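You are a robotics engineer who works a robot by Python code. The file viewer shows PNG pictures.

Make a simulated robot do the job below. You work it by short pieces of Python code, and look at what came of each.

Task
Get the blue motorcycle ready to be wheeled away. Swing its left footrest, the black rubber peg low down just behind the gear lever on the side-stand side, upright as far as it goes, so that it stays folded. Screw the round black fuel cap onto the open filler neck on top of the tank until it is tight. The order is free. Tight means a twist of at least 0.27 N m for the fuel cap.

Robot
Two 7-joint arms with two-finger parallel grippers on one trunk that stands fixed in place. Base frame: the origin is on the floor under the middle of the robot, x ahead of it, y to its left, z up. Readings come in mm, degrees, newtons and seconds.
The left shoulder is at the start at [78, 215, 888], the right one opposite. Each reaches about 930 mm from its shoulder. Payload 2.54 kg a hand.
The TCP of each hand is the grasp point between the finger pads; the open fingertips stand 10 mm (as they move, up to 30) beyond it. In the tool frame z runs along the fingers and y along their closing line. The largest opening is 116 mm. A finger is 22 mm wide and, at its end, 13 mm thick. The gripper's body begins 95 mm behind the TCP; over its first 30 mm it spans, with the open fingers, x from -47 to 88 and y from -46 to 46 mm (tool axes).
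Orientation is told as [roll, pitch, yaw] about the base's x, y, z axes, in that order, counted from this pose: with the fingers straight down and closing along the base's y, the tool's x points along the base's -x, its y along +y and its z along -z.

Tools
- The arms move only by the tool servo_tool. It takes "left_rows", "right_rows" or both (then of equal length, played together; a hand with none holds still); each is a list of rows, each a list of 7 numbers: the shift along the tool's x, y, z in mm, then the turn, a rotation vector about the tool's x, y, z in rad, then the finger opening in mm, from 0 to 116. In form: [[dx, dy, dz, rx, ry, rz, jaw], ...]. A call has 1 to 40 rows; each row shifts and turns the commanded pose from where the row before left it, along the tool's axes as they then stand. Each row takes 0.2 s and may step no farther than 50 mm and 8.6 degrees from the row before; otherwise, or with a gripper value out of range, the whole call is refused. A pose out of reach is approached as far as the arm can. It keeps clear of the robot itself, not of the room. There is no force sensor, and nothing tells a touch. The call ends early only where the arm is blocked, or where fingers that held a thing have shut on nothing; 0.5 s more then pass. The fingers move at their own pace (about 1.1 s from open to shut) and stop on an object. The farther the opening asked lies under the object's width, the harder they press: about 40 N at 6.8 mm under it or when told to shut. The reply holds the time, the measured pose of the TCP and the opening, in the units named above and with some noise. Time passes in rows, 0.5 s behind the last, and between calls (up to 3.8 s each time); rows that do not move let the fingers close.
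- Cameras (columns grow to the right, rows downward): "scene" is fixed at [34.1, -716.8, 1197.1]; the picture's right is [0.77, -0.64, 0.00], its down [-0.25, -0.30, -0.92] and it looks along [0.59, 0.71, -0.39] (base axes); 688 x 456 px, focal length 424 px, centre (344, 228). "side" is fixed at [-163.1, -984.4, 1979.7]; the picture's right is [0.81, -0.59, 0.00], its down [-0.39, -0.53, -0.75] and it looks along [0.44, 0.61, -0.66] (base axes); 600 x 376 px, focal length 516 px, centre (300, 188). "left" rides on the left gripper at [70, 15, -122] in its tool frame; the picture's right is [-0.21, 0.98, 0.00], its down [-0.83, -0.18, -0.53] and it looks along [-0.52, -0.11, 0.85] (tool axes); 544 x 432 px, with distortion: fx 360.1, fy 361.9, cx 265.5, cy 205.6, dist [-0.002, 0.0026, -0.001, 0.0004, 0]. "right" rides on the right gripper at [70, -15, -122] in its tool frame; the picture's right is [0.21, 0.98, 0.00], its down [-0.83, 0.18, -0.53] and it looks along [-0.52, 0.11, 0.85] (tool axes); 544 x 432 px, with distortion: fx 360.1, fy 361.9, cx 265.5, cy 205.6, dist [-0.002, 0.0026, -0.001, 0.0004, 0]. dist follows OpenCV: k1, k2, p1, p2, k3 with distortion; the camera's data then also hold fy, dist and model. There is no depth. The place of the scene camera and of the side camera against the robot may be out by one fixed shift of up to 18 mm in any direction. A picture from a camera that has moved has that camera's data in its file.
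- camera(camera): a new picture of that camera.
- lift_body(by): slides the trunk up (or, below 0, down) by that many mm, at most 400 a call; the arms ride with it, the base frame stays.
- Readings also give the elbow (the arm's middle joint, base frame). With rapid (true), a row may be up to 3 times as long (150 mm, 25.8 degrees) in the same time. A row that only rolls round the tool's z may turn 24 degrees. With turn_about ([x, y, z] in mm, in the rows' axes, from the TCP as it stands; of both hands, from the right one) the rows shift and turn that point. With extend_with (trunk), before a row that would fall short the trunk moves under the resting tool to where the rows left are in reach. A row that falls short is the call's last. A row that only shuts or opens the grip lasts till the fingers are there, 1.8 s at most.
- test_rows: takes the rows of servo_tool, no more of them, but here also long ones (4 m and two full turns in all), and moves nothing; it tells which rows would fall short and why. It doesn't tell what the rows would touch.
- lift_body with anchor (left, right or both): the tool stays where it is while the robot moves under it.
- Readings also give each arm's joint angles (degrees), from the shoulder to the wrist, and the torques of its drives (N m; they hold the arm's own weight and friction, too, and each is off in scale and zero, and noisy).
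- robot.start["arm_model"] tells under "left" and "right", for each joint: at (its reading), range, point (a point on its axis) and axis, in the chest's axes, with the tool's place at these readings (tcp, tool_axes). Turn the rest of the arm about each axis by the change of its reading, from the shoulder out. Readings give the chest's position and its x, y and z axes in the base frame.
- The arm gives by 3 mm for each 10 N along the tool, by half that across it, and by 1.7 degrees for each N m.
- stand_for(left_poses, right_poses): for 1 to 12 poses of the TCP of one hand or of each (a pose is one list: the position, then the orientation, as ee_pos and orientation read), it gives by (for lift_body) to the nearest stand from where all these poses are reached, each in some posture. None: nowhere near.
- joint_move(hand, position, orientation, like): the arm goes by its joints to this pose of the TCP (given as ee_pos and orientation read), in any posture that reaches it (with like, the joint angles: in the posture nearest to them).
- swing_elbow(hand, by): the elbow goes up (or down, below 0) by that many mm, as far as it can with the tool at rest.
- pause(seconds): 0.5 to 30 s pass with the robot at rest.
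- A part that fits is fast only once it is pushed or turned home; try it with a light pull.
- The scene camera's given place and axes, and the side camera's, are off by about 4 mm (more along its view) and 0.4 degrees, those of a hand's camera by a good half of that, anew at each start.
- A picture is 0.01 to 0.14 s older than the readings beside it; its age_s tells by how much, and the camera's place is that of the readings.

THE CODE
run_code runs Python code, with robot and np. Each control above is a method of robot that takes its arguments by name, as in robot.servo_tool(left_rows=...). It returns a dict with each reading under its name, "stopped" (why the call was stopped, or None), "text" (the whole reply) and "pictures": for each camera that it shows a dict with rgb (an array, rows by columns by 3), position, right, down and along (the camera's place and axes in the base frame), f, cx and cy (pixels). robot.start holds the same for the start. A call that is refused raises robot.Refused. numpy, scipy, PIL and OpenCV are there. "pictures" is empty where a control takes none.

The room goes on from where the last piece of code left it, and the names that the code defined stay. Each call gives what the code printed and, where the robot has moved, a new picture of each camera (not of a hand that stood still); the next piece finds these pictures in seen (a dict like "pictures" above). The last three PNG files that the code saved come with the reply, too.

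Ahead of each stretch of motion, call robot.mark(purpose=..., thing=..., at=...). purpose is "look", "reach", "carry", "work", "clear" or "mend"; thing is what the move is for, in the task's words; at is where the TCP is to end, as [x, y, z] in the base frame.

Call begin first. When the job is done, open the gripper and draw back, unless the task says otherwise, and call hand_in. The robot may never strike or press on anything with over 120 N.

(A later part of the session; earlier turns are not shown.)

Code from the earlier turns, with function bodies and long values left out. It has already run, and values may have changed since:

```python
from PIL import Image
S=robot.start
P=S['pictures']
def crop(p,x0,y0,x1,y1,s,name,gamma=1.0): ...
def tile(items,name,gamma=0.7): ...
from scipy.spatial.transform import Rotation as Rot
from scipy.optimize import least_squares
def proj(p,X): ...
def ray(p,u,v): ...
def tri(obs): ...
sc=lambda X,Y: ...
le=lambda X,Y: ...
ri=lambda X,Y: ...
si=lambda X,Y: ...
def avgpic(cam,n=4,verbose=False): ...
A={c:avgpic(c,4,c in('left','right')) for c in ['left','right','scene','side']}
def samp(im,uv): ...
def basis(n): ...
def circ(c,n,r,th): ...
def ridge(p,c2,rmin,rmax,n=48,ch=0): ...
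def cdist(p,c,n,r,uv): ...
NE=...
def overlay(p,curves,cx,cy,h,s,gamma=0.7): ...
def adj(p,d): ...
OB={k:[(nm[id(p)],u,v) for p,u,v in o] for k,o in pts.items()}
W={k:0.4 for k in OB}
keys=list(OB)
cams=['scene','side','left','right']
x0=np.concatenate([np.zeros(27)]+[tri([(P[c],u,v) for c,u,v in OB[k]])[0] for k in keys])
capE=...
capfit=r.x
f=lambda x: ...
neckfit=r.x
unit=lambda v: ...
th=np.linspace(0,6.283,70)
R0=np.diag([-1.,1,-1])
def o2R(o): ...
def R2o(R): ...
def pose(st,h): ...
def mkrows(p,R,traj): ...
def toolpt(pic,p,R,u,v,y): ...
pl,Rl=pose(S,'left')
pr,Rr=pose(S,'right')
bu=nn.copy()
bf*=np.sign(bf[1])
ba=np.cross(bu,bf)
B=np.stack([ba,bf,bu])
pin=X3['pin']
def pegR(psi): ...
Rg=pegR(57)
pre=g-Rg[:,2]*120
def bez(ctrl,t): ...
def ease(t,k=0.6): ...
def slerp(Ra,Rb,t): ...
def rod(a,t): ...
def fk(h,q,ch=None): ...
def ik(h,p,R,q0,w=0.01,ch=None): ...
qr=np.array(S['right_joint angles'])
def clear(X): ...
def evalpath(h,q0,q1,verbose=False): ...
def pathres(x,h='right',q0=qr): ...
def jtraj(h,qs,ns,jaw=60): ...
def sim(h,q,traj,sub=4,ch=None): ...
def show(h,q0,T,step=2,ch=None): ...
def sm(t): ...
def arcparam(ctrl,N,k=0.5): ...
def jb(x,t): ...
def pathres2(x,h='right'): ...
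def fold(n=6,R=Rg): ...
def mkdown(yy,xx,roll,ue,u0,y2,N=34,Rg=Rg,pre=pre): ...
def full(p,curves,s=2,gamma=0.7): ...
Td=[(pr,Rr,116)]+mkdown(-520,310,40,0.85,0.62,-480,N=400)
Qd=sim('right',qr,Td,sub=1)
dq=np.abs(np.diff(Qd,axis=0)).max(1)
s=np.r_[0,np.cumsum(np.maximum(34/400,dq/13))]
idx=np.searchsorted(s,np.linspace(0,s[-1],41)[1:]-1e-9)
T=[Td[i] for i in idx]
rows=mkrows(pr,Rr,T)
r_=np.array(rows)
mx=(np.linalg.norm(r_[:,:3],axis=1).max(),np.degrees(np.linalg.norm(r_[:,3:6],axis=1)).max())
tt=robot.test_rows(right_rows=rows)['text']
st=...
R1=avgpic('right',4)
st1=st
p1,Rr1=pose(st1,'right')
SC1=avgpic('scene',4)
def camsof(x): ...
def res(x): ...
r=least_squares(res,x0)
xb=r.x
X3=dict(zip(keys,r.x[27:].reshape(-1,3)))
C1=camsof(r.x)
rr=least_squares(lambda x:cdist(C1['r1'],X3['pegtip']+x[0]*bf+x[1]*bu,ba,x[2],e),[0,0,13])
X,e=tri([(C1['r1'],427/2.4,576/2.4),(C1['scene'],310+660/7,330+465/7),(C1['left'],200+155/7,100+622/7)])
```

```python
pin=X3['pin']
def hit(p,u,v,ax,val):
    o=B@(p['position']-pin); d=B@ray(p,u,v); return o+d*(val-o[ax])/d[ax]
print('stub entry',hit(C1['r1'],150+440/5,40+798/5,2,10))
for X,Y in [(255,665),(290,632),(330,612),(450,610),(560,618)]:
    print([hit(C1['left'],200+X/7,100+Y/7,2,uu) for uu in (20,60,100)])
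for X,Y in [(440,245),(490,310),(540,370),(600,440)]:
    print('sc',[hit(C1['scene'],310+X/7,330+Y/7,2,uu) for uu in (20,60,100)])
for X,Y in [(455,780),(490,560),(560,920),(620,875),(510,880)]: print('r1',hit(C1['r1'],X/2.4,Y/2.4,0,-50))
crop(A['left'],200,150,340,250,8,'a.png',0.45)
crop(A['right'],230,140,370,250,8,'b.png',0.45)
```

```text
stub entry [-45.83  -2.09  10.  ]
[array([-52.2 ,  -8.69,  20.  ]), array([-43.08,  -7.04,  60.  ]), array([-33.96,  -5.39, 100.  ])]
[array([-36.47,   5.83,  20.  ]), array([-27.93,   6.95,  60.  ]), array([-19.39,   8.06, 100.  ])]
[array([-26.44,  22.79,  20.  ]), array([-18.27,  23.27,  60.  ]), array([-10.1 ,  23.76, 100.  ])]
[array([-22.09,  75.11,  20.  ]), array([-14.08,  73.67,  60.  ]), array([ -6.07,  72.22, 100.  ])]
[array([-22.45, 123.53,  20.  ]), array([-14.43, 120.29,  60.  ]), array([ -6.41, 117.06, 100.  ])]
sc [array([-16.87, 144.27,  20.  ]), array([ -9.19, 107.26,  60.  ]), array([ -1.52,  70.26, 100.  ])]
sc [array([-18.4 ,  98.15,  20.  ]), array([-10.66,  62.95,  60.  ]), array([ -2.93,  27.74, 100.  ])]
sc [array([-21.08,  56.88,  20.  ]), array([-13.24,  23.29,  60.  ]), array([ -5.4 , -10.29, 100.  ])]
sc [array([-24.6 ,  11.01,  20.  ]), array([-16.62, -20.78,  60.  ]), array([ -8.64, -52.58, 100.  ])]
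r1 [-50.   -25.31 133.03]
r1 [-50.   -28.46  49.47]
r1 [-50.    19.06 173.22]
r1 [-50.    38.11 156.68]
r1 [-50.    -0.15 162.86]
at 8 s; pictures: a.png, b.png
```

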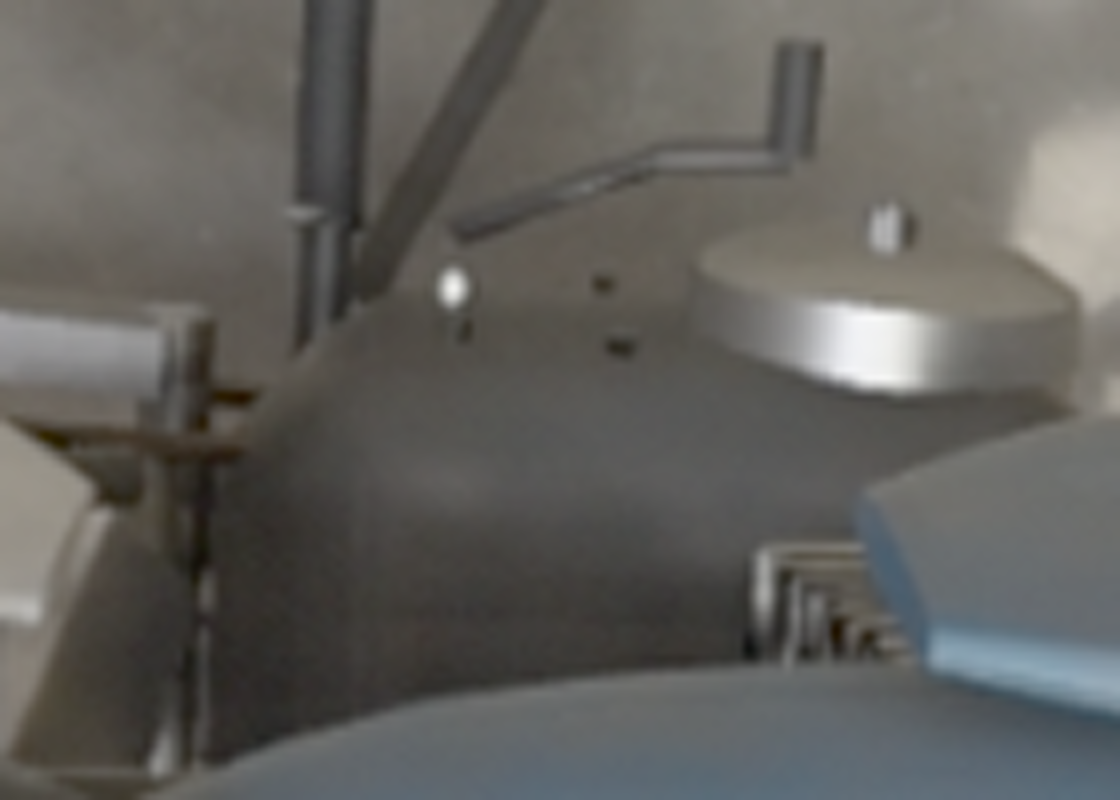

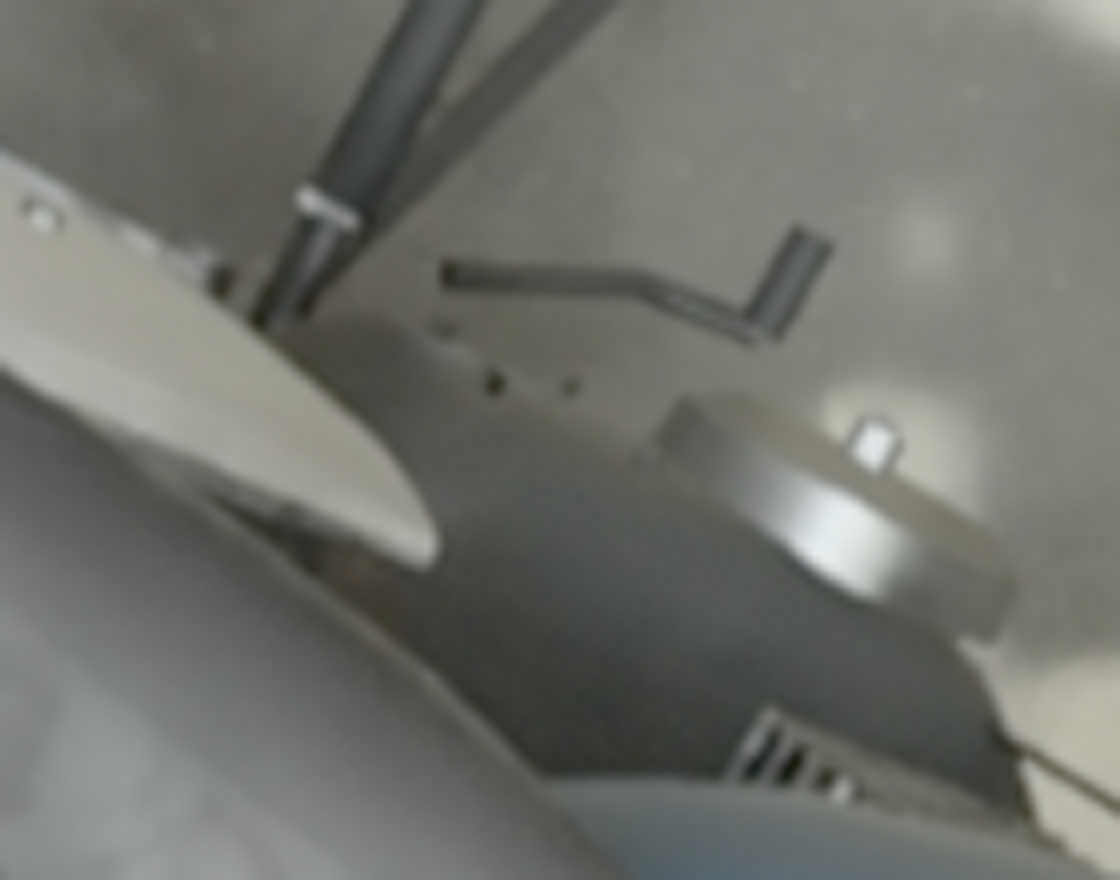

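```python
cur={'right':(pre.copy(),Rg.copy()),'left':(pl.copy(),Rl.copy())}
def campose(h,pic):
    sy=1 if h=='left' else -1
    Mt=CM[h]; M=np.stack([pic['right'],pic['down'],pic['along']],1); R=Rot.from_matrix(M@Mt.T).as_matrix()
    return pic['position']-R@np.array([70,15*sy,-122]),R
def nomcam(sy):
    al=unit([-0.5205,-0.1125*sy,0.8464]); rt=unit(np.cross(al,[0,0,1])); rt*=np.sign(rt[1]); return np.stack([rt,np.cross(al,rt),al],1)
CM={'left':nomcam(1),'right':nomcam(-1)}
pc,Rc=campose('right',R1); print(pc,R2o(Rc),p1,st1['right_orientation'])
pnow=(pc+p1)/2; Rnow=slerp(Rc,Rr1,0.5)
pd=unit(X3['pegtip']-pin); g=pin+90*pd; off=np.array([-4,0,18.])
tg=g-Rg@off; print(tg)
N=7
T=[(pnow+(tg-pnow)*ease(t,0.8),slerp(Rnow,Rg,t),48) for t in np.arange(1,N+1)/N]+[(tg,Rg,48),(tg,Rg,21.5)]
robot.mark(purpose='reach',thing='left footrest',at=[float(a) for a in tg])
st=robot.servo_tool(right_rows=mkrows(pnow,Rnow,T)); cur['right']=(tg,Rg)
def rep(st,h): print(st['stopped'],st['t'],*[f"\n{k}: {st[k]}" for k in st if k.startswith(h)],st.get('chest position'))
rep(st,'right')
```

```text
[572.18 -34.8  301.84] [ -0.12 -51.18 -16.82] [571.4 -36.2 302.9] [0.0, -51.2, -17.2]
[647.57 -53.95 232.88]
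None 11.4 
right_ee_pos: [645.8, -54.6, 231.3] 
right_orientation: [0.4, -50.7, -17.0] 
right_finger_gap: 27.5 
right_joint angles: [48.5, -7.3, -132.6, 30.8, -162.8, 47.8, -49.9] 
right_joint torques: [14.42, -1.35, 2.36, -2.36, -0.22, 1.09, -0.07] 
right_elbow: [328.3, -157.6, 649.8] 
right joints allow a turn about the tool's z of: [220.0, -120.0] [48.4, -0.2, 887.9]
at 11 s; pictures: scene, right, side
```

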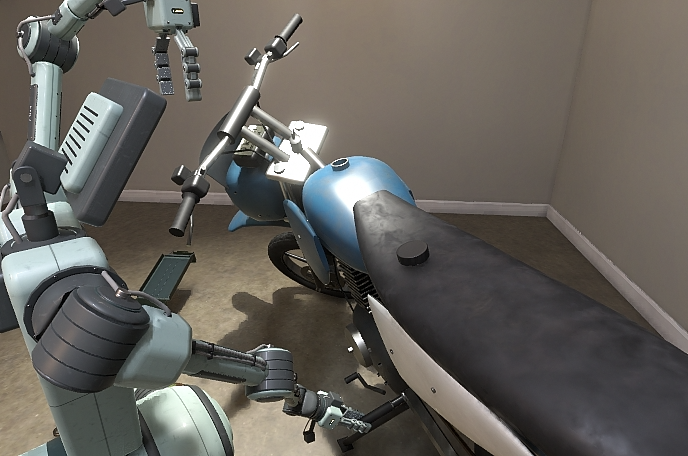

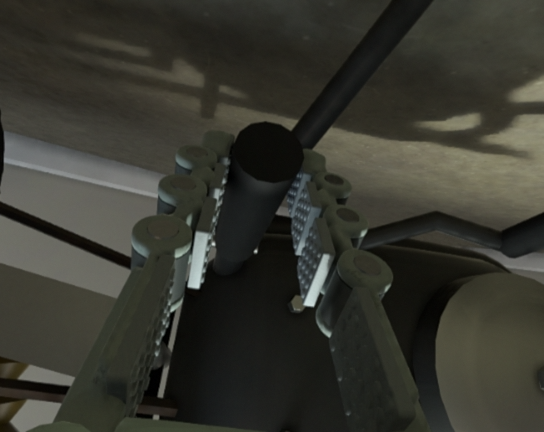

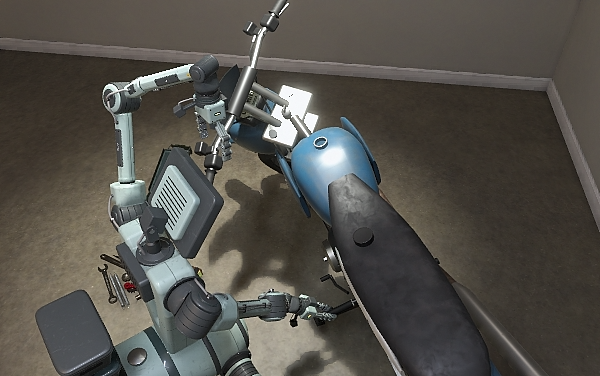

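```python
a0=np.degrees(np.arctan2(pd@bu,pd@ba))
def arcp(a): return pin+90*(np.cos(np.radians(a))*ba+np.sin(np.radians(a))*bu)+bf*90*(pd@bf)-Rg@off
N=14
T=[(arcp(a0+(82-a0)*ease(t,0.5)),Rg,21.5) for t in np.arange(1,N+1)/N]
robot.mark(purpose='work',thing='left footrest',at=[float(a) for a in T[-1][0]])
st=robot.servo_tool(right_rows=mkrows(*cur['right'],T)); cur['right']=T[-1][:2]; print(T[-1][0]); rep(st,'right')
def pegview():
    Rn=avgpic('right',2); Ln=avgpic('left',3); Sn=avgpic('scene',3)
    Rn=adj(Rn,xb[21:27])
    tips=[pin+112.5*(np.cos(np.radians(a))*ba+np.sin(np.radians(a))*bu)+bf for a in range(60,111,5)]
    Image.fromarray(full(Rn,[tips,circ(pin+112.5*bu+bf,bu,13.5,th)],s=2.2,gamma=0.5)).save('a.png')
    crop(Ln,190,110,330,230,7,'b.png',0.5); crop(Sn,310,330,450,456,7,'c.png',0.55); return Rn,Ln,Sn
V=pegview()
```

```text
[691.22 -67.22 343.57]
None 14.5 
right_ee_pos: [675.5, -63.8, 328.7] 
right_orientation: [0.4, -48.2, -16.8] 
right_finger_gap: 27.5 
right_joint angles: [65.7, 3.2, -129.4, 58.5, -155.8, 56.2, -54.8] 
right_joint torques: [39.47, 2.19, 9.24, -10.57, -5.28, 3.86, -0.25] 
right_elbow: [389.8, -218.1, 731.2] 
right joints allow a turn about the tool's z of: [230.0, -120.0] [47.6, -0.6, 887.3]
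at 15 s; pictures: scene, right, side, a.png, b.png, c.png
```

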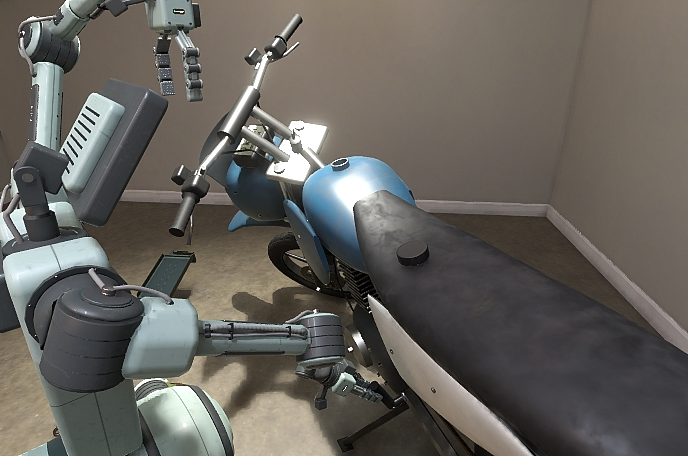

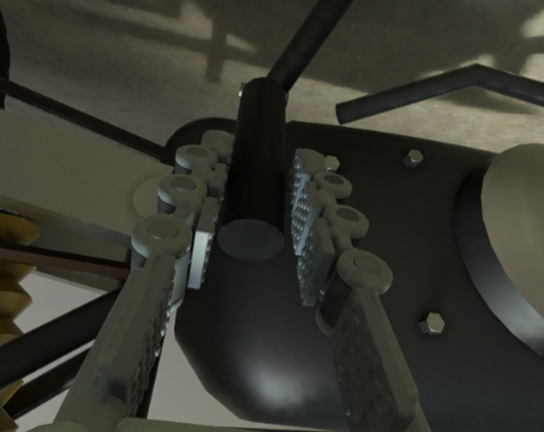

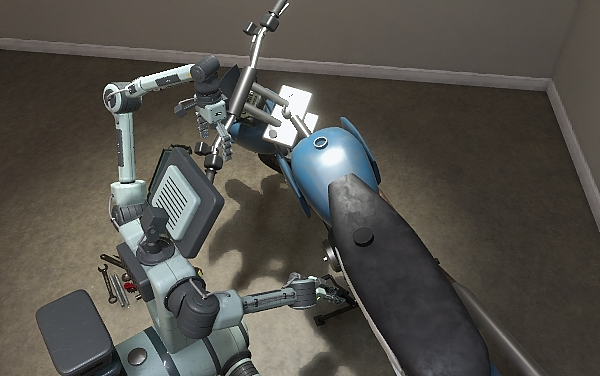

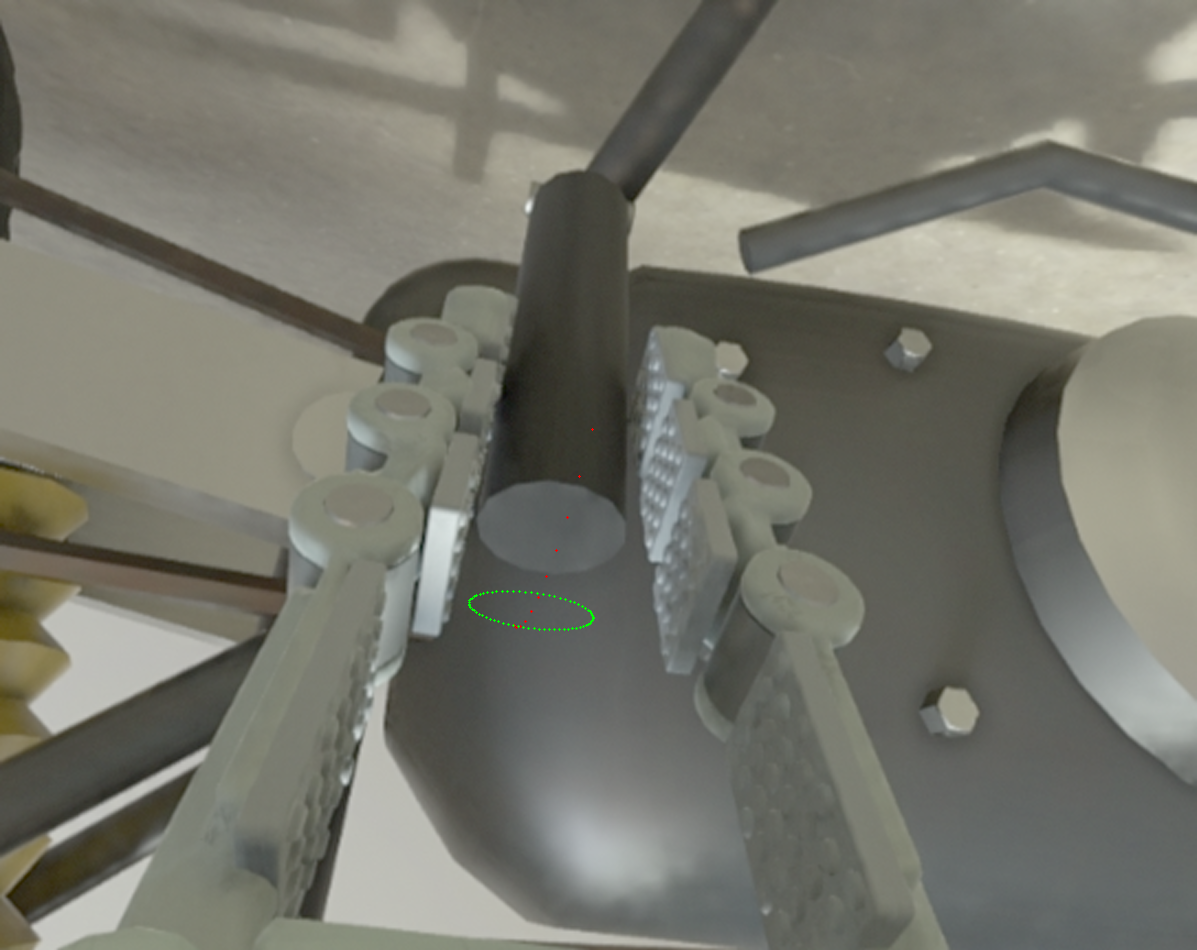

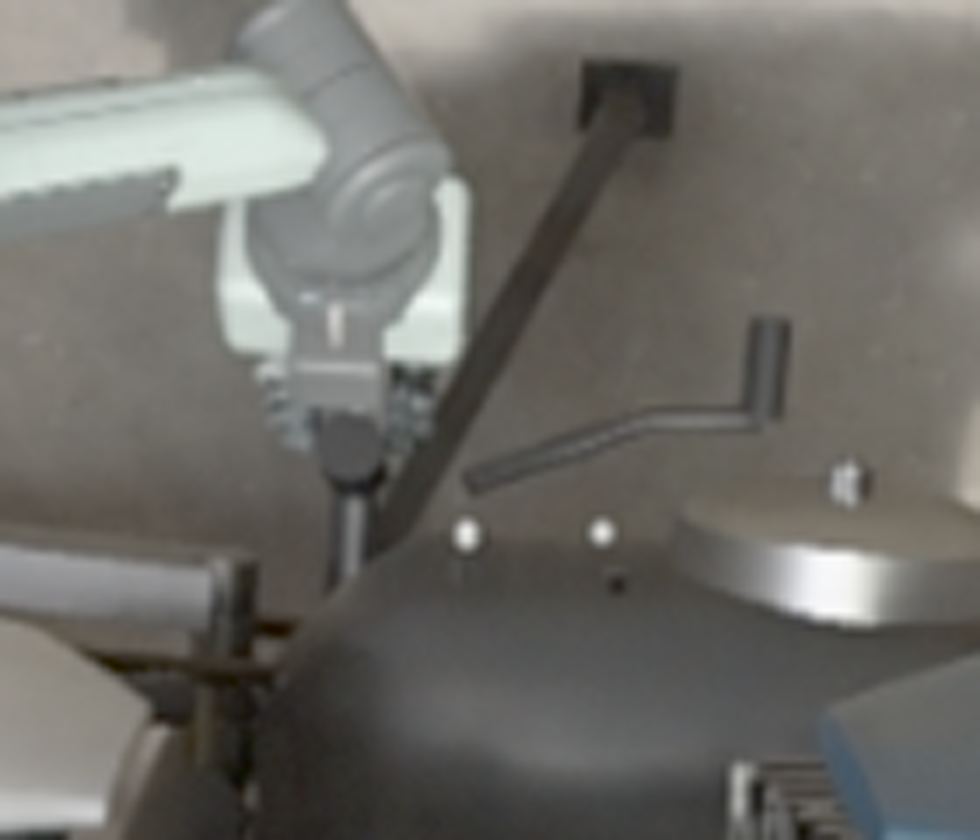

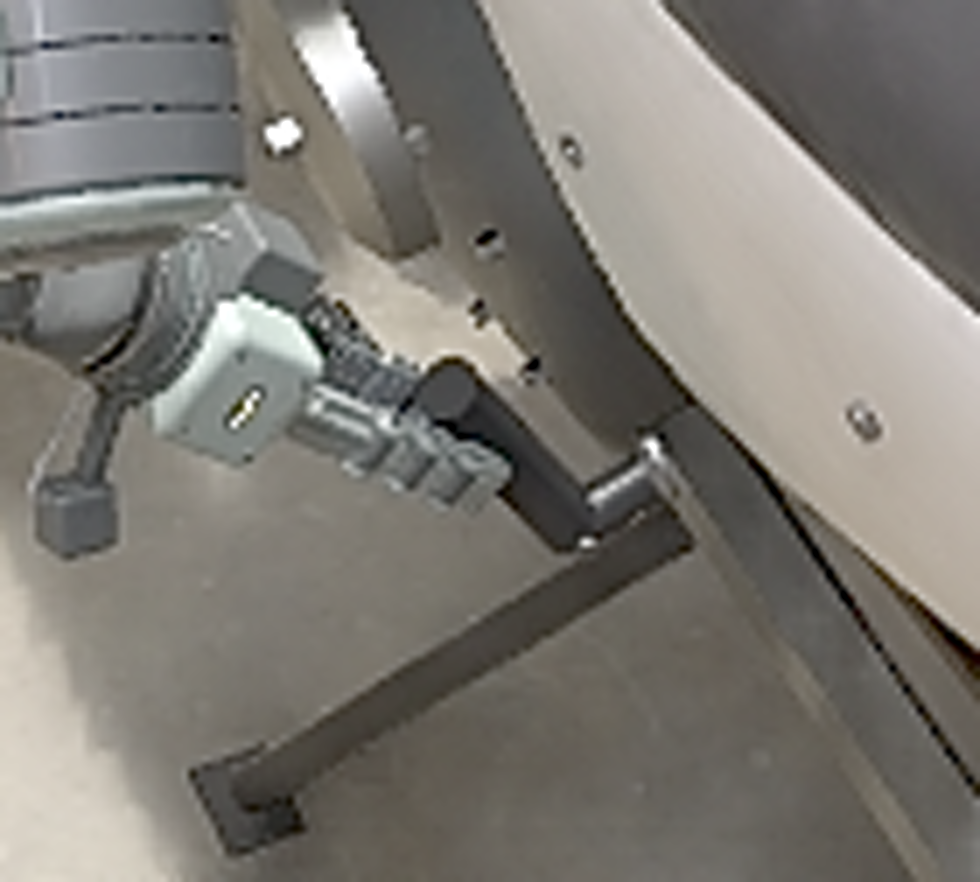

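```python
def gravreg(h,q):
    p,R,J,Ax=fk(h,q); G=np.array([0,0,9.81]); cols=[]
    for X,n in [(J[3],3),(J[5],5),(p-R[:,2]*120,7)]:
        cols.append([Ax[i]@np.cross((X-J[i])/1000,G) if i<n else 0 for i in range(7)])
    return np.array(cols).T
free=[('right',S),('left',S),('right',st1)]
Am=np.vstack([gravreg(h,s[h+'_joint angles']) for h,s in free]); bm=np.concatenate([s[h+'_joint torques'] for h,s in free])
wt=np.tile([1,1,1,1,4,4,4],3); mass=np.linalg.lstsq(Am*wt[:,None],bm*wt,rcond=None)[0]; print(mass,(bm-Am@mass).reshape(3,7))
def wrench(h,s):
    q=s[h+'_joint angles']; p,R,J,Ax=fk(h,q); d=np.array(s[h+'_joint torques'])-gravreg(h,q)@mass
    Jm=np.vstack([np.cross(Ax,(p-J)/1000).T,Ax.T]); w=np.array([1/1.5,1/1.5,1,1,3,3,5])
    A_=np.vstack([Jm.T*w[:,None],np.diag([.005,.005,.005,1,1,1])]); x=np.linalg.lstsq(A_,np.r_[d*w,np.zeros(6)],rcond=None)[0]
    return R.T@x[:3],R.T@x[3:],d
print(wrench('right',st))
def pegang(Rn,e):
    def f(x):
        d=np.cos(np.radians(x[0]))*ba+np.sin(np.radians(x[0]))*bu
        return cdist(Rn,pin+x[1]*d+x[2]*bf,d,13.5,e)
    r=least_squares(f,[75,112,0]); return r.x,np.std(r.fun)
print(pegang(V[0],np.array([(478,520),(495,492),(545,481),(600,495),(625,530),(605,562),(560,572),(505,556)])/2.2))
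pp,RR=pose(st,'right'); b=B@(pp+RR@off-pin); print(b,np.degrees(np.arctan2(b[2],b[0])))
print('elbow',B@(np.array(st['right_elbow'])-pin))
```

```text
[2.35 0.87 1.39] [[-0.21 -0.14  0.58 -0.07  0.04 -0.03 -0.06]
 [ 0.52  0.01 -0.28  1.09 -0.03  0.03 -0.11]
 [-0.09 -0.45  0.8  -0.59 -0.03 -0.03 -0.13]]
(array([-27.1 ,   1.96,  -0.89]), array([ 0.05,  0.23, -0.22]), array([21.59,  3.85,  4.58, -9.71, -4.48,  3.19, -0.25]))
(array([ 73.54, 109.97,  -0.6 ]), np.float64(0.6178764230000914))
[32.98 -0.2  79.3 ] 67.41851113667292
elbow [ 139.16 -231.11  546.06]
at 15 s; pictures: none, as the robot has not moved
```

```python
stA=st; VA=V
tdir=np.cos(np.radians(167))*ba+np.sin(np.radians(167))*bu
p0=cur['right'][0]
T=[(p0+tdir*d,Rg,21.5) for d in (4,8,12)]
robot.mark(purpose='work',thing='left footrest',at=[float(a) for a in T[-1][0]])
st=robot.servo_tool(right_rows=mkrows(*cur['right'],T)); cur['right']=T[-1][:2]; print(T[-1][0]); rep(st,'right')
print(wrench('right',st)); pp,RR=pose(st,'right'); b=B@(pp+RR@off-pin); print(b,np.degrees(np.arctan2(b[2],b[0])))
V=pegview()
```

```text
[701.07 -70.22 349.73]
None 15.3 
right_ee_pos: [676.4, -64.0, 327.9] 
right_orientation: [0.3, -46.8, -16.8] 
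right_finger_gap: 27.5 
right_joint angles: [66.4, 3.6, -129.1, 58.9, -154.1, 55.5, -56.3] 
right_joint torques: [51.41, 3.74, 11.55, -16.32, -8.19, 4.91, -0.26] 
right_elbow: [392.8, -219.1, 735.3] 
right joints allow a turn about the tool's z of: [230.0, -120.0] [48.1, -0.7, 887.2]
(array([-40.94,   5.21,   2.53]), array([-0.08, -0.05, -0.25]), array([ 33.41,   5.31,   6.82, -15.45,  -7.4 ,   4.28,  -0.26]))
[32.68 -0.16 77.95] 67.25259637342594
at 15 s; pictures: scene, side, a.png, b.png, c.png
```

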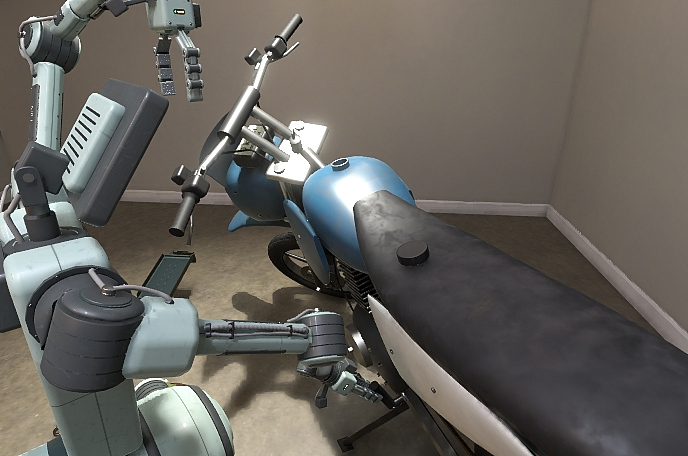

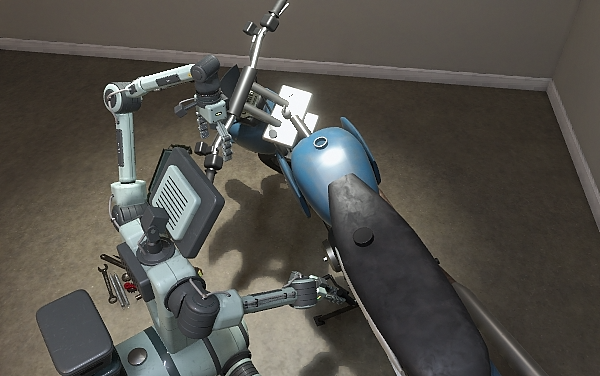

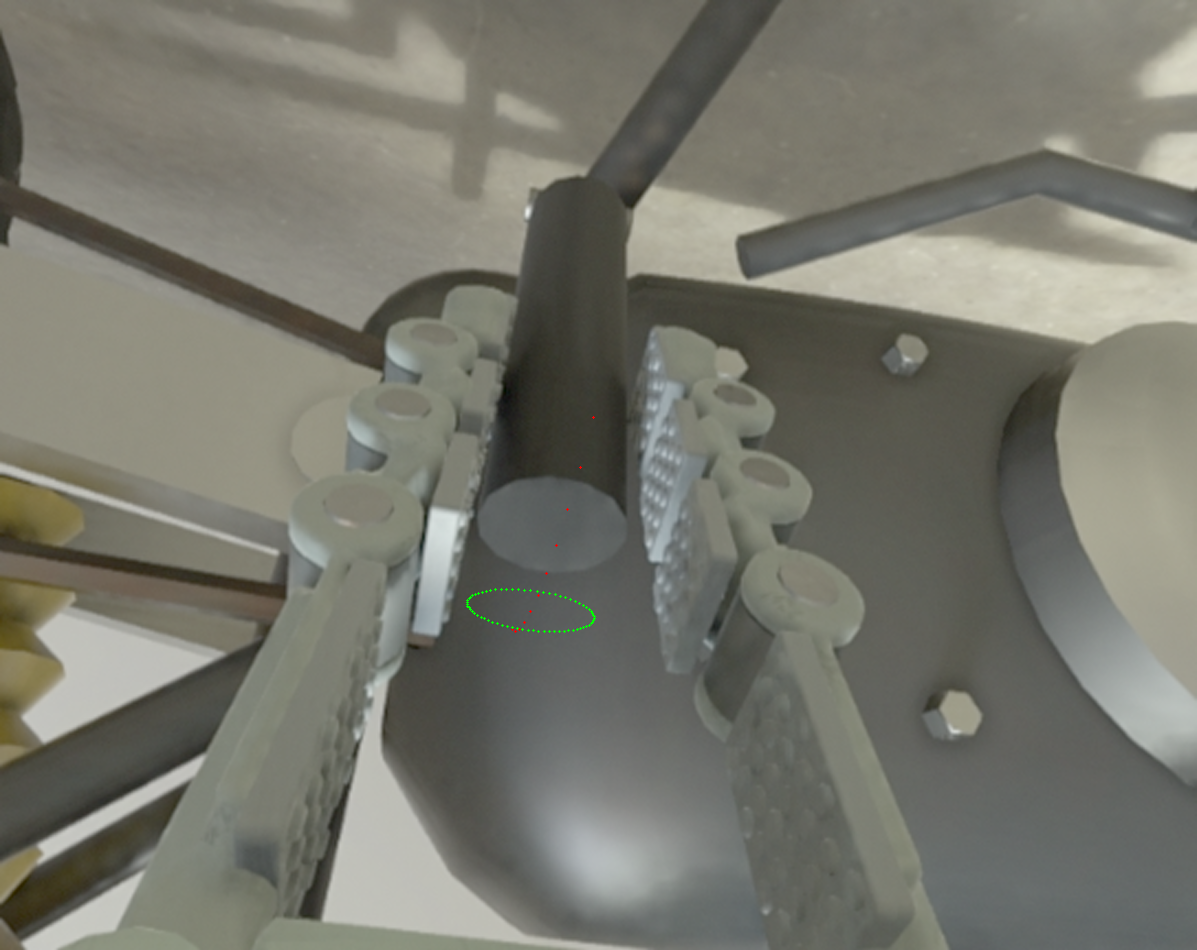

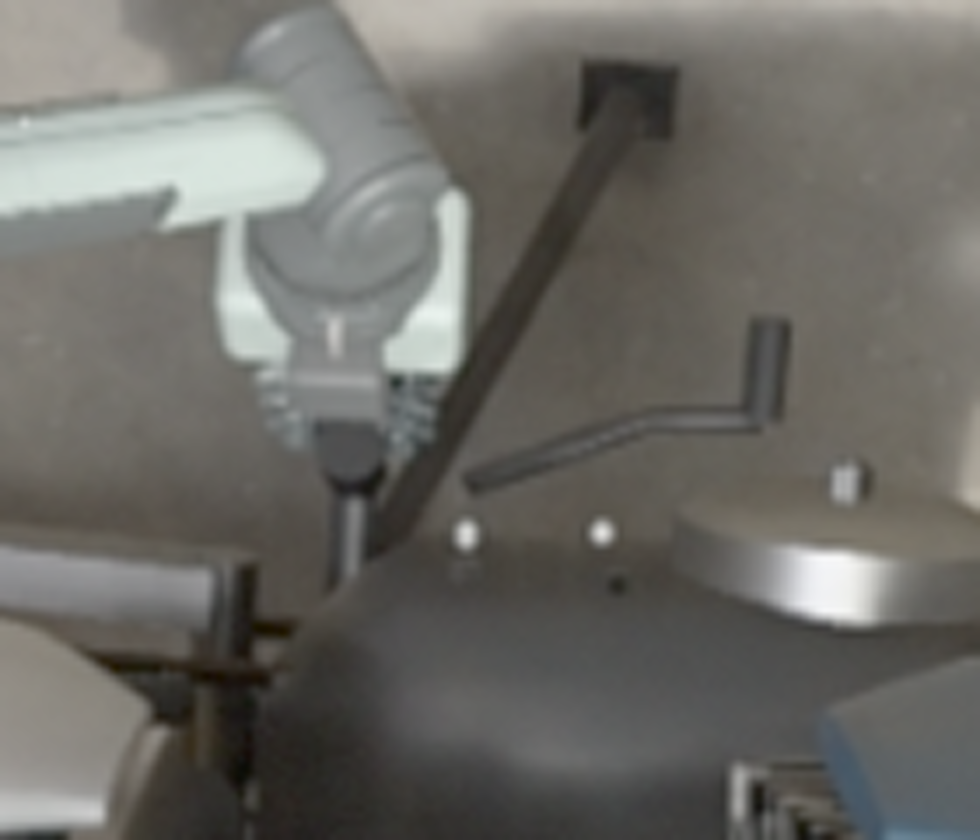

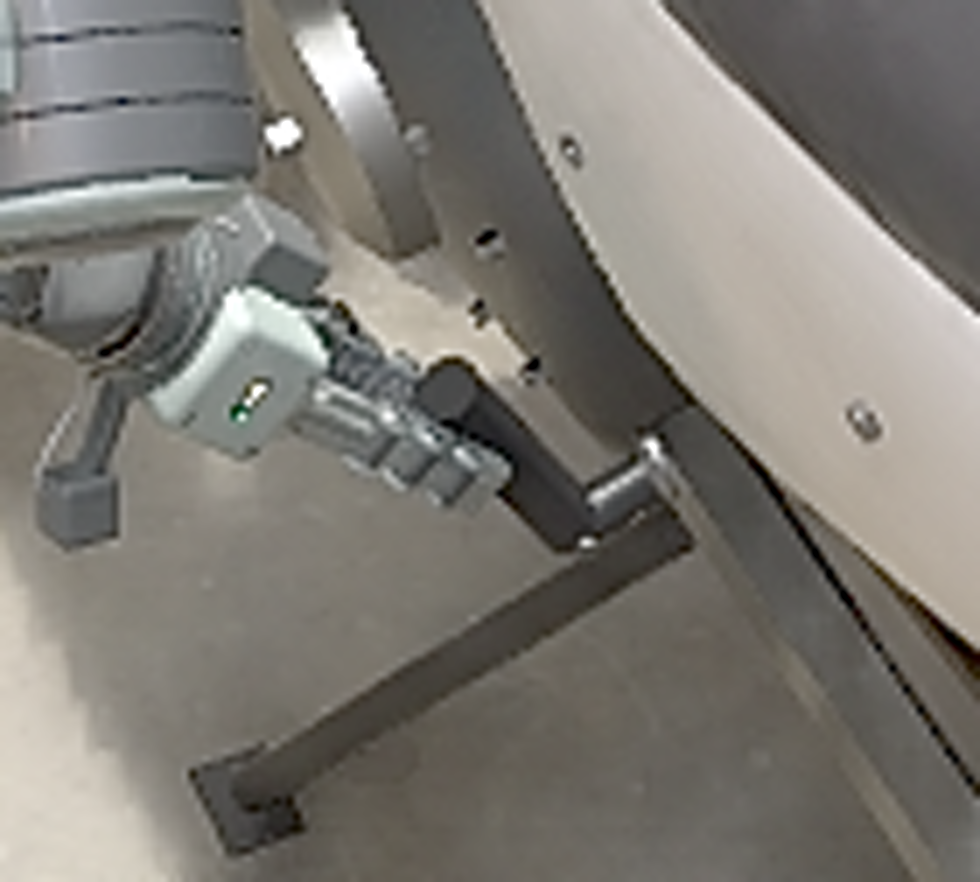

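```python
stB=st; VB=V
pp,RR=pose(st,'right'); piv=np.array([-10,0,22.])
rel=pp+RR@piv-Rg@piv+tdir*6; print(rel)
p0=cur['right'][0]
T=[(p0+(rel-p0)*t,Rg,21.5) for t in (0.35,0.75,1)]+[(rel,Rg,52)]
end=rel-Rg[:,2]*90+ba*90
T+=[(bez([rel,rel-Rg[:,2]*70+ba*10,end],ease(t,0.7)),Rg,52) for t in np.arange(1,7)/6]
rows=mkrows(*cur['right'],T); tt=robot.test_rows(right_rows=rows)['text']; print(tt)
if tt.startswith('every'):
    robot.mark(purpose='clear',thing='left footrest',at=[float(a) for a in end])
    st=robot.servo_tool(right_rows=rows); cur['right']=T[-1][:2]; print(end); rep(st,'right')
    V=pegview()
```

```text
[680.9  -65.2  329.32]
every row is in reach
[532.13 -19.96 358.41]
None 18.4 
right_ee_pos: [531.0, -23.5, 360.6] 
right_orientation: [0.1, -50.8, -16.9] 
right_finger_gap: 52.0 
right_joint angles: [66.3, 3.8, -130.9, 86.4, -161.4, 83.0, -42.4] 
right_joint torques: [13.5, -2.68, 6.22, 1.28, -0.71, 1.03, -0.1] 
right_elbow: [392.5, -222.4, 735.6] 
right joints allow a turn about the tool's z of: [210.0, -140.0] [48.2, 0.1, 887.9]
at 18 s; pictures: scene, right, side, a.png, b.png, c.png
```

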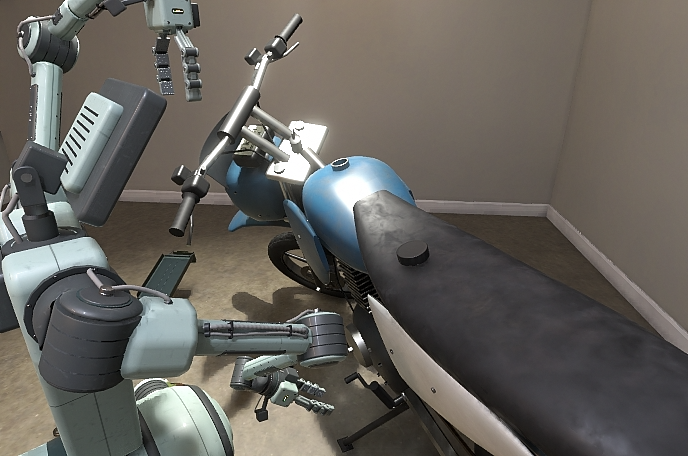

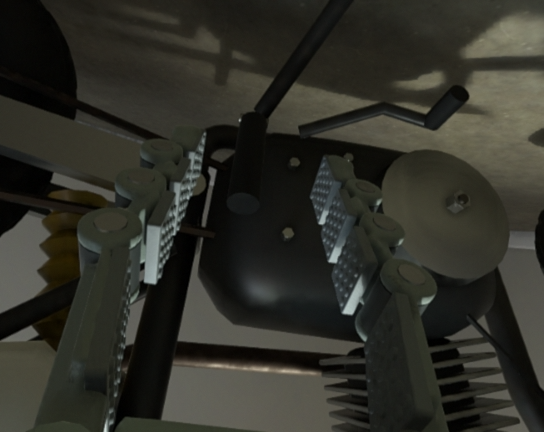

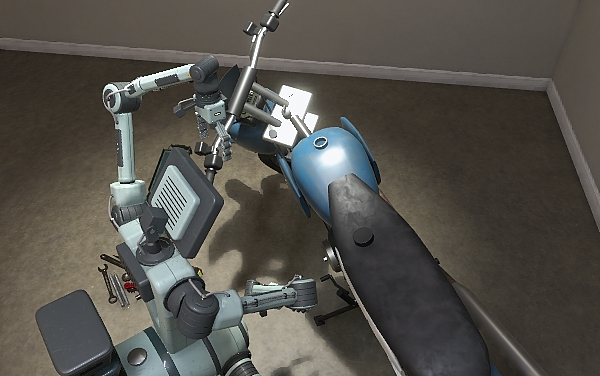

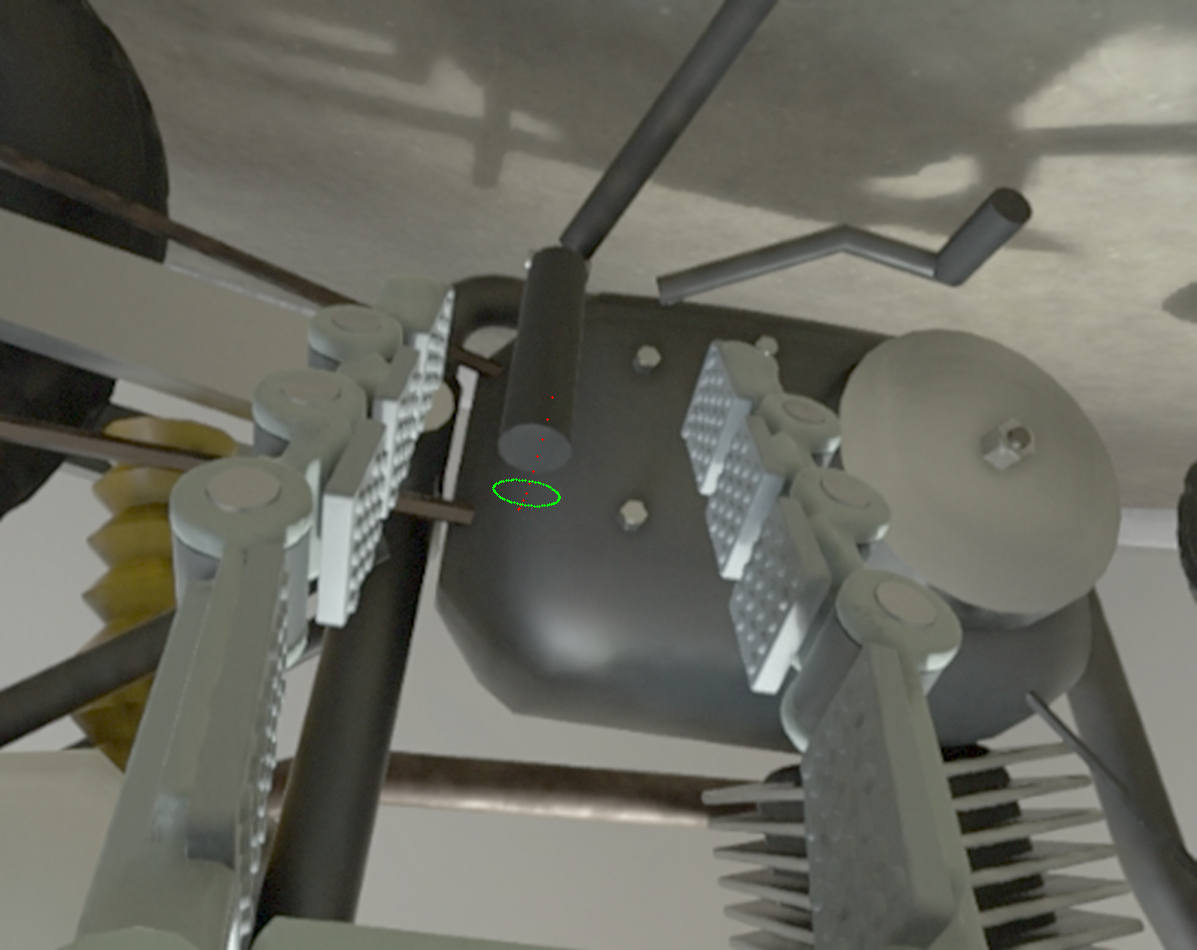

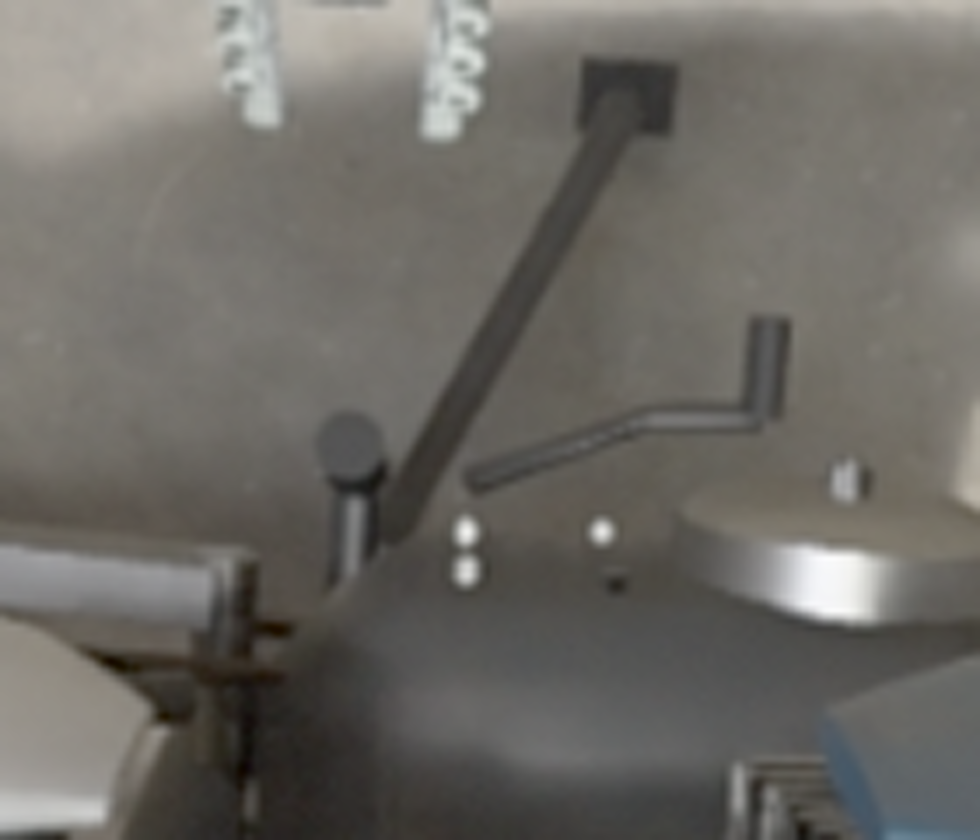

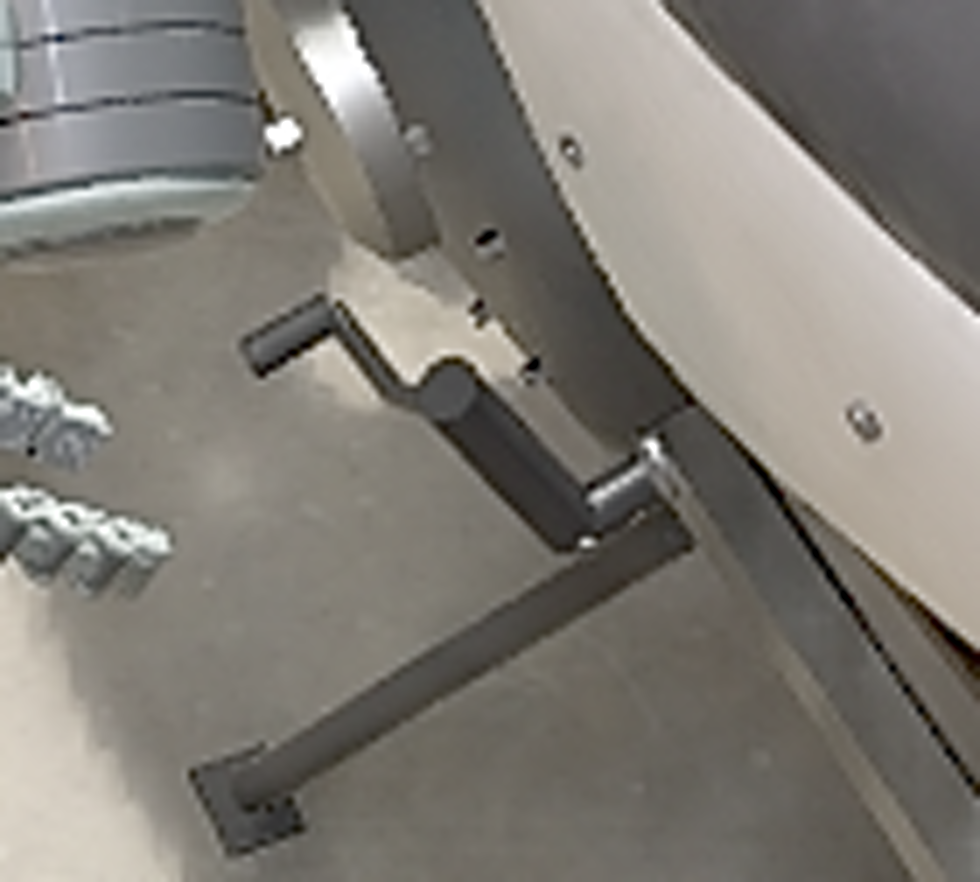

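```python
f=lambda x:np.concatenate([cdist(C1[k],x[:3],[x[3],x[4],1],x[5],capE[k]) for k in capE])
capfit=least_squares(f,capfit).x; print(capfit[:3],capfit[3:5]*100,capfit[5])
f=lambda x:np.concatenate([cdist(C1[k],x[:3],[x[3],x[4],1],x[5],NE[k]) for k in NE])
neckfit=least_squares(f,neckfit).x; print(neckfit[:3],neckfit[3:5]*100,neckfit[5])
nc=unit([*capfit[3:5],1]); nn=unit([*neckfit[3:5],1]); cc=capfit[:3]; cn=neckfit[:3]
def tilt(n):
    ax=np.cross([0,0,1],n); s=np.linalg.norm(ax); return np.eye(3) if s<1e-9 else Rot.from_rotvec(ax/s*np.arctan2(s,n[2])).as_matrix()
def Rtool(n,yaw): return tilt(unit(n))@Rot.from_euler('z',yaw,degrees=True).as_matrix()@R0
Z=np.array([0,0,1.])
def reachT(yaw,N=22,h=85):
    e=cc+nc*h; us,X=arcparam([pl,pl+[120,-110,0],e+nc*90,e],N,0.6)
    return [(x,Rtool(Z*(1-u)+nc*u,yaw*u),116-34*min(1,2*u)) for u,x in zip(us,X)]
def carryT(y0,y1,N=16):
    a=cc+nc*11; e=cn+nn*50; us,X=arcparam([a,a+nc*150,e+nn*30-bf*150,e],N,0.6)
    return [(x,Rtool(nc*(1-u)+nn*u,y0+(y1-y0)*u),50) for u,x in zip(us,X)]
ql=np.array(st['left_joint angles'])
for y0,y1 in [(150,270),(180,300),(200,330)]:
    T=reachT(y0)+[(cc+nc*11,Rtool(nc,y0),80)]+carryT(y0,y1)+[(cn+nn*16,Rtool(nn,y1-d),50) for d in range(0,331,30)]
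    print(y0,y1); Q=sim('left',ql,T)
    for i in [5,10,15,21,22,30,38,39,44,50]:
        p,R,J,_=fk('left',Q[i]); print(i,np.round(T[i][0]),np.round(Q[i]),'el',np.round(J[3]),round(np.linalg.norm(p-T[i][0])),R[:,0])
```

```text
[ 625.86 -215.41  832.67] [-33.12  14.83] 30.456107437737394
[738.71 146.8  920.25] [-31.07   9.06] 22.09158533544132
150 270
5 [ 395.   16. 1109.] [ 162.   13. -116.   73.  -25.  105.  -93.] el [ 191.  276. 1214.] 0 [-0.84 -0.54 -0.04]
10 [ 478.  -76. 1063.] [ 158.   -3. -127.   63.  -20.   92.  -57.] el [ 218.  183. 1208.] 0 [-0.26 -0.96  0.03]
15 [ 553. -159.  992.] [ 151.  -17. -137.   53.  -13.   80.  -18.] el [ 251.   99. 1170.] 0 [ 0.43 -0.88  0.21]
21 [ 599. -204.  913.] [ 143.  -23. -140.   51.  -16.   68.   16.] el [ 282.   67. 1132.] 0 [ 0.81 -0.48  0.34]
22 [ 622. -214.  843.] [ 134.  -23. -137.   51.  -26.   63.   20.] el [ 317.   66. 1097.] 0 [ 0.81 -0.48  0.34]
30 [643. -57. 973.] [ 146.   -9. -146.   55.  -16.   73.   63.] el [ 284.  149. 1164.] 0 [0.83 0.51 0.21]
38 [724. 151. 968.] [ 136.    9. -147.   45.  -28.   80.  106.] el [ 331.  256. 1128.] 0 [ 0.01  1.   -0.09]
39 [734. 148. 935.] [ 134.    9. -147.   48.  -29.   76.  107.] el [ 339.  258. 1119.] 0 [ 0.01  1.   -0.09]
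44 [734. 148. 935.] [ 128.   15. -126.   48.  -50.   81.  -36.] el [ 354.  290. 1091.] 0 [ 0.47 -0.86  0.22]
50 [734. 148. 935.] [ 108.   25.  -71.   93.  -92.  105. -168.] el [385. 348. 995.] 188 [-0.53  0.81 -0.26]
180 300
5 [ 395.   16. 1109.] [ 163.   12. -118.   73.  -24.  105.  -88.] el [ 186.  273. 1216.] 0 [-0.77 -0.63 -0.03]
10 [ 478.  -76. 1063.] [ 160.   -4. -131.   63.  -16.   92.  -44.] el [ 209.  175. 1211.] 0 [-0.01 -1.    0.07]
15 [ 553. -159.  992.] [ 153.  -19. -143.   53.   -7.   80.    2.] el [ 240.   88. 1172.] 0 [ 0.74 -0.62  0.26]
21 [ 599. -204.  913.] [ 143.  -23. -140.   51.  -16.   68.   46.] el [ 282.   66. 1132.] 0 [0.95 0.02 0.31]
22 [ 622. -214.  843.] [ 134.  -23. -137.   51.  -26.   63.   50.] el [ 317.   66. 1097.] 0 [0.95 0.02 0.31]
30 [643. -57. 973.] [ 146.   -9. -146.   55.  -16.   73.   93.] el [ 284.  149. 1164.] 0 [0.49 0.87 0.05]
38 [724. 151. 968.] [ 136.    9. -147.   45.  -28.   80.  136.] el [ 331.  256. 1128.] 0 [-0.47  0.86 -0.22]
39 [734. 148. 935.] [ 134.    9. -147.   48.  -29.   76.  137.] el [ 339.  259. 1119.] 0 [-0.47  0.86 -0.22]
44 [734. 148. 935.] [ 128.   15. -126.   48.  -50.   81.   -6.] el [ 354.  290. 1091.] 0 [ 0.82 -0.49  0.3 ]
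50 [734. 148. 935.] [ 102.   24.  -65.   67. -100.  106. -168.] el [397. 340. 964.] 54 [-0.83  0.47 -0.31]
200 330
5 [ 395.   16. 1109.] [ 164.   12. -119.   73.  -23.  105.  -84.] el [ 182.  271. 1218.] 0 [-0.72 -0.69 -0.03]
10 [ 478.  -76. 1063.] [ 161.   -5. -133.   63.  -14.   91.  -36.] el [ 202.  169. 1213.] 0 [ 0.17 -0.98  0.1 ]
15 [ 553. -159.  992.] [ 154.  -21. -146.   53.   -3.   79.   16.] el [ 234.   80. 1172.] 0 [ 0.88 -0.39  0.27]
21 [ 599. -204.  913.] [ 143.  -23. -140.   51.  -16.   68.   66.] el [ 282.   67. 1132.] 0 [0.9  0.36 0.24]
22 [ 622. -214.  843.] [ 134.  -23. -137.   51.  -26.   63.   71.] el [ 317.   66. 1097.] 0 [0.9  0.36 0.24]
30 [643. -57. 973.] [ 146.   -9. -146.   55.  -16.   73.  118.] el [ 284.  149. 1164.] 0 [ 0.1   0.99 -0.09]
38 [724. 151. 968.] [ 136.    9. -147.   45.  -28.   80.  166.] el [ 331.  256. 1128.] 0 [-0.82  0.49 -0.3 ]
39 [734. 148. 935.] [ 134.    9. -147.   48.  -29.   76.  167.] el [ 339.  259. 1119.] 0 [-0.82  0.49 -0.3 ]
44 [734. 148. 935.] [ 128.   15. -126.   48.  -50.   81.   24.] el [ 354.  290. 1091.] 0 [0.96 0.01 0.3 ]
50 [734. 148. 935.] [ 122.   18. -108.   48.  -66.   87. -152.] el [ 369.  306. 1062.] 0 [-0.96 -0.01 -0.3 ]
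at 18 s; pictures: none, as the robot has not moved
```

```python
pl,Rl=pose(st,'left')
for y0,y1 in [(200,325)]:
    T=reachT(y0,14)+[(cc+nc*11,Rtool(nc,y0),80)]+carryT(y0,y1,10)+[(cn+nn*16,Rtool(nn,y1-d),50) for d in range(0,331,30)]
    print(robot.test_rows(left_rows=mkrows(pl,Rl,T))['text'])
print(robot.stand_for(left_poses=[[*map(float,cc+nc*11),*map(float,R2o(Rtool(nc,200)))],[*map(float,cn+nn*16),*map(float,R2o(Rtool(nn,325)))]])['text'])
```

```text
every row is in reach
by: 100.0
at 18 s; pictures: scene, side
```

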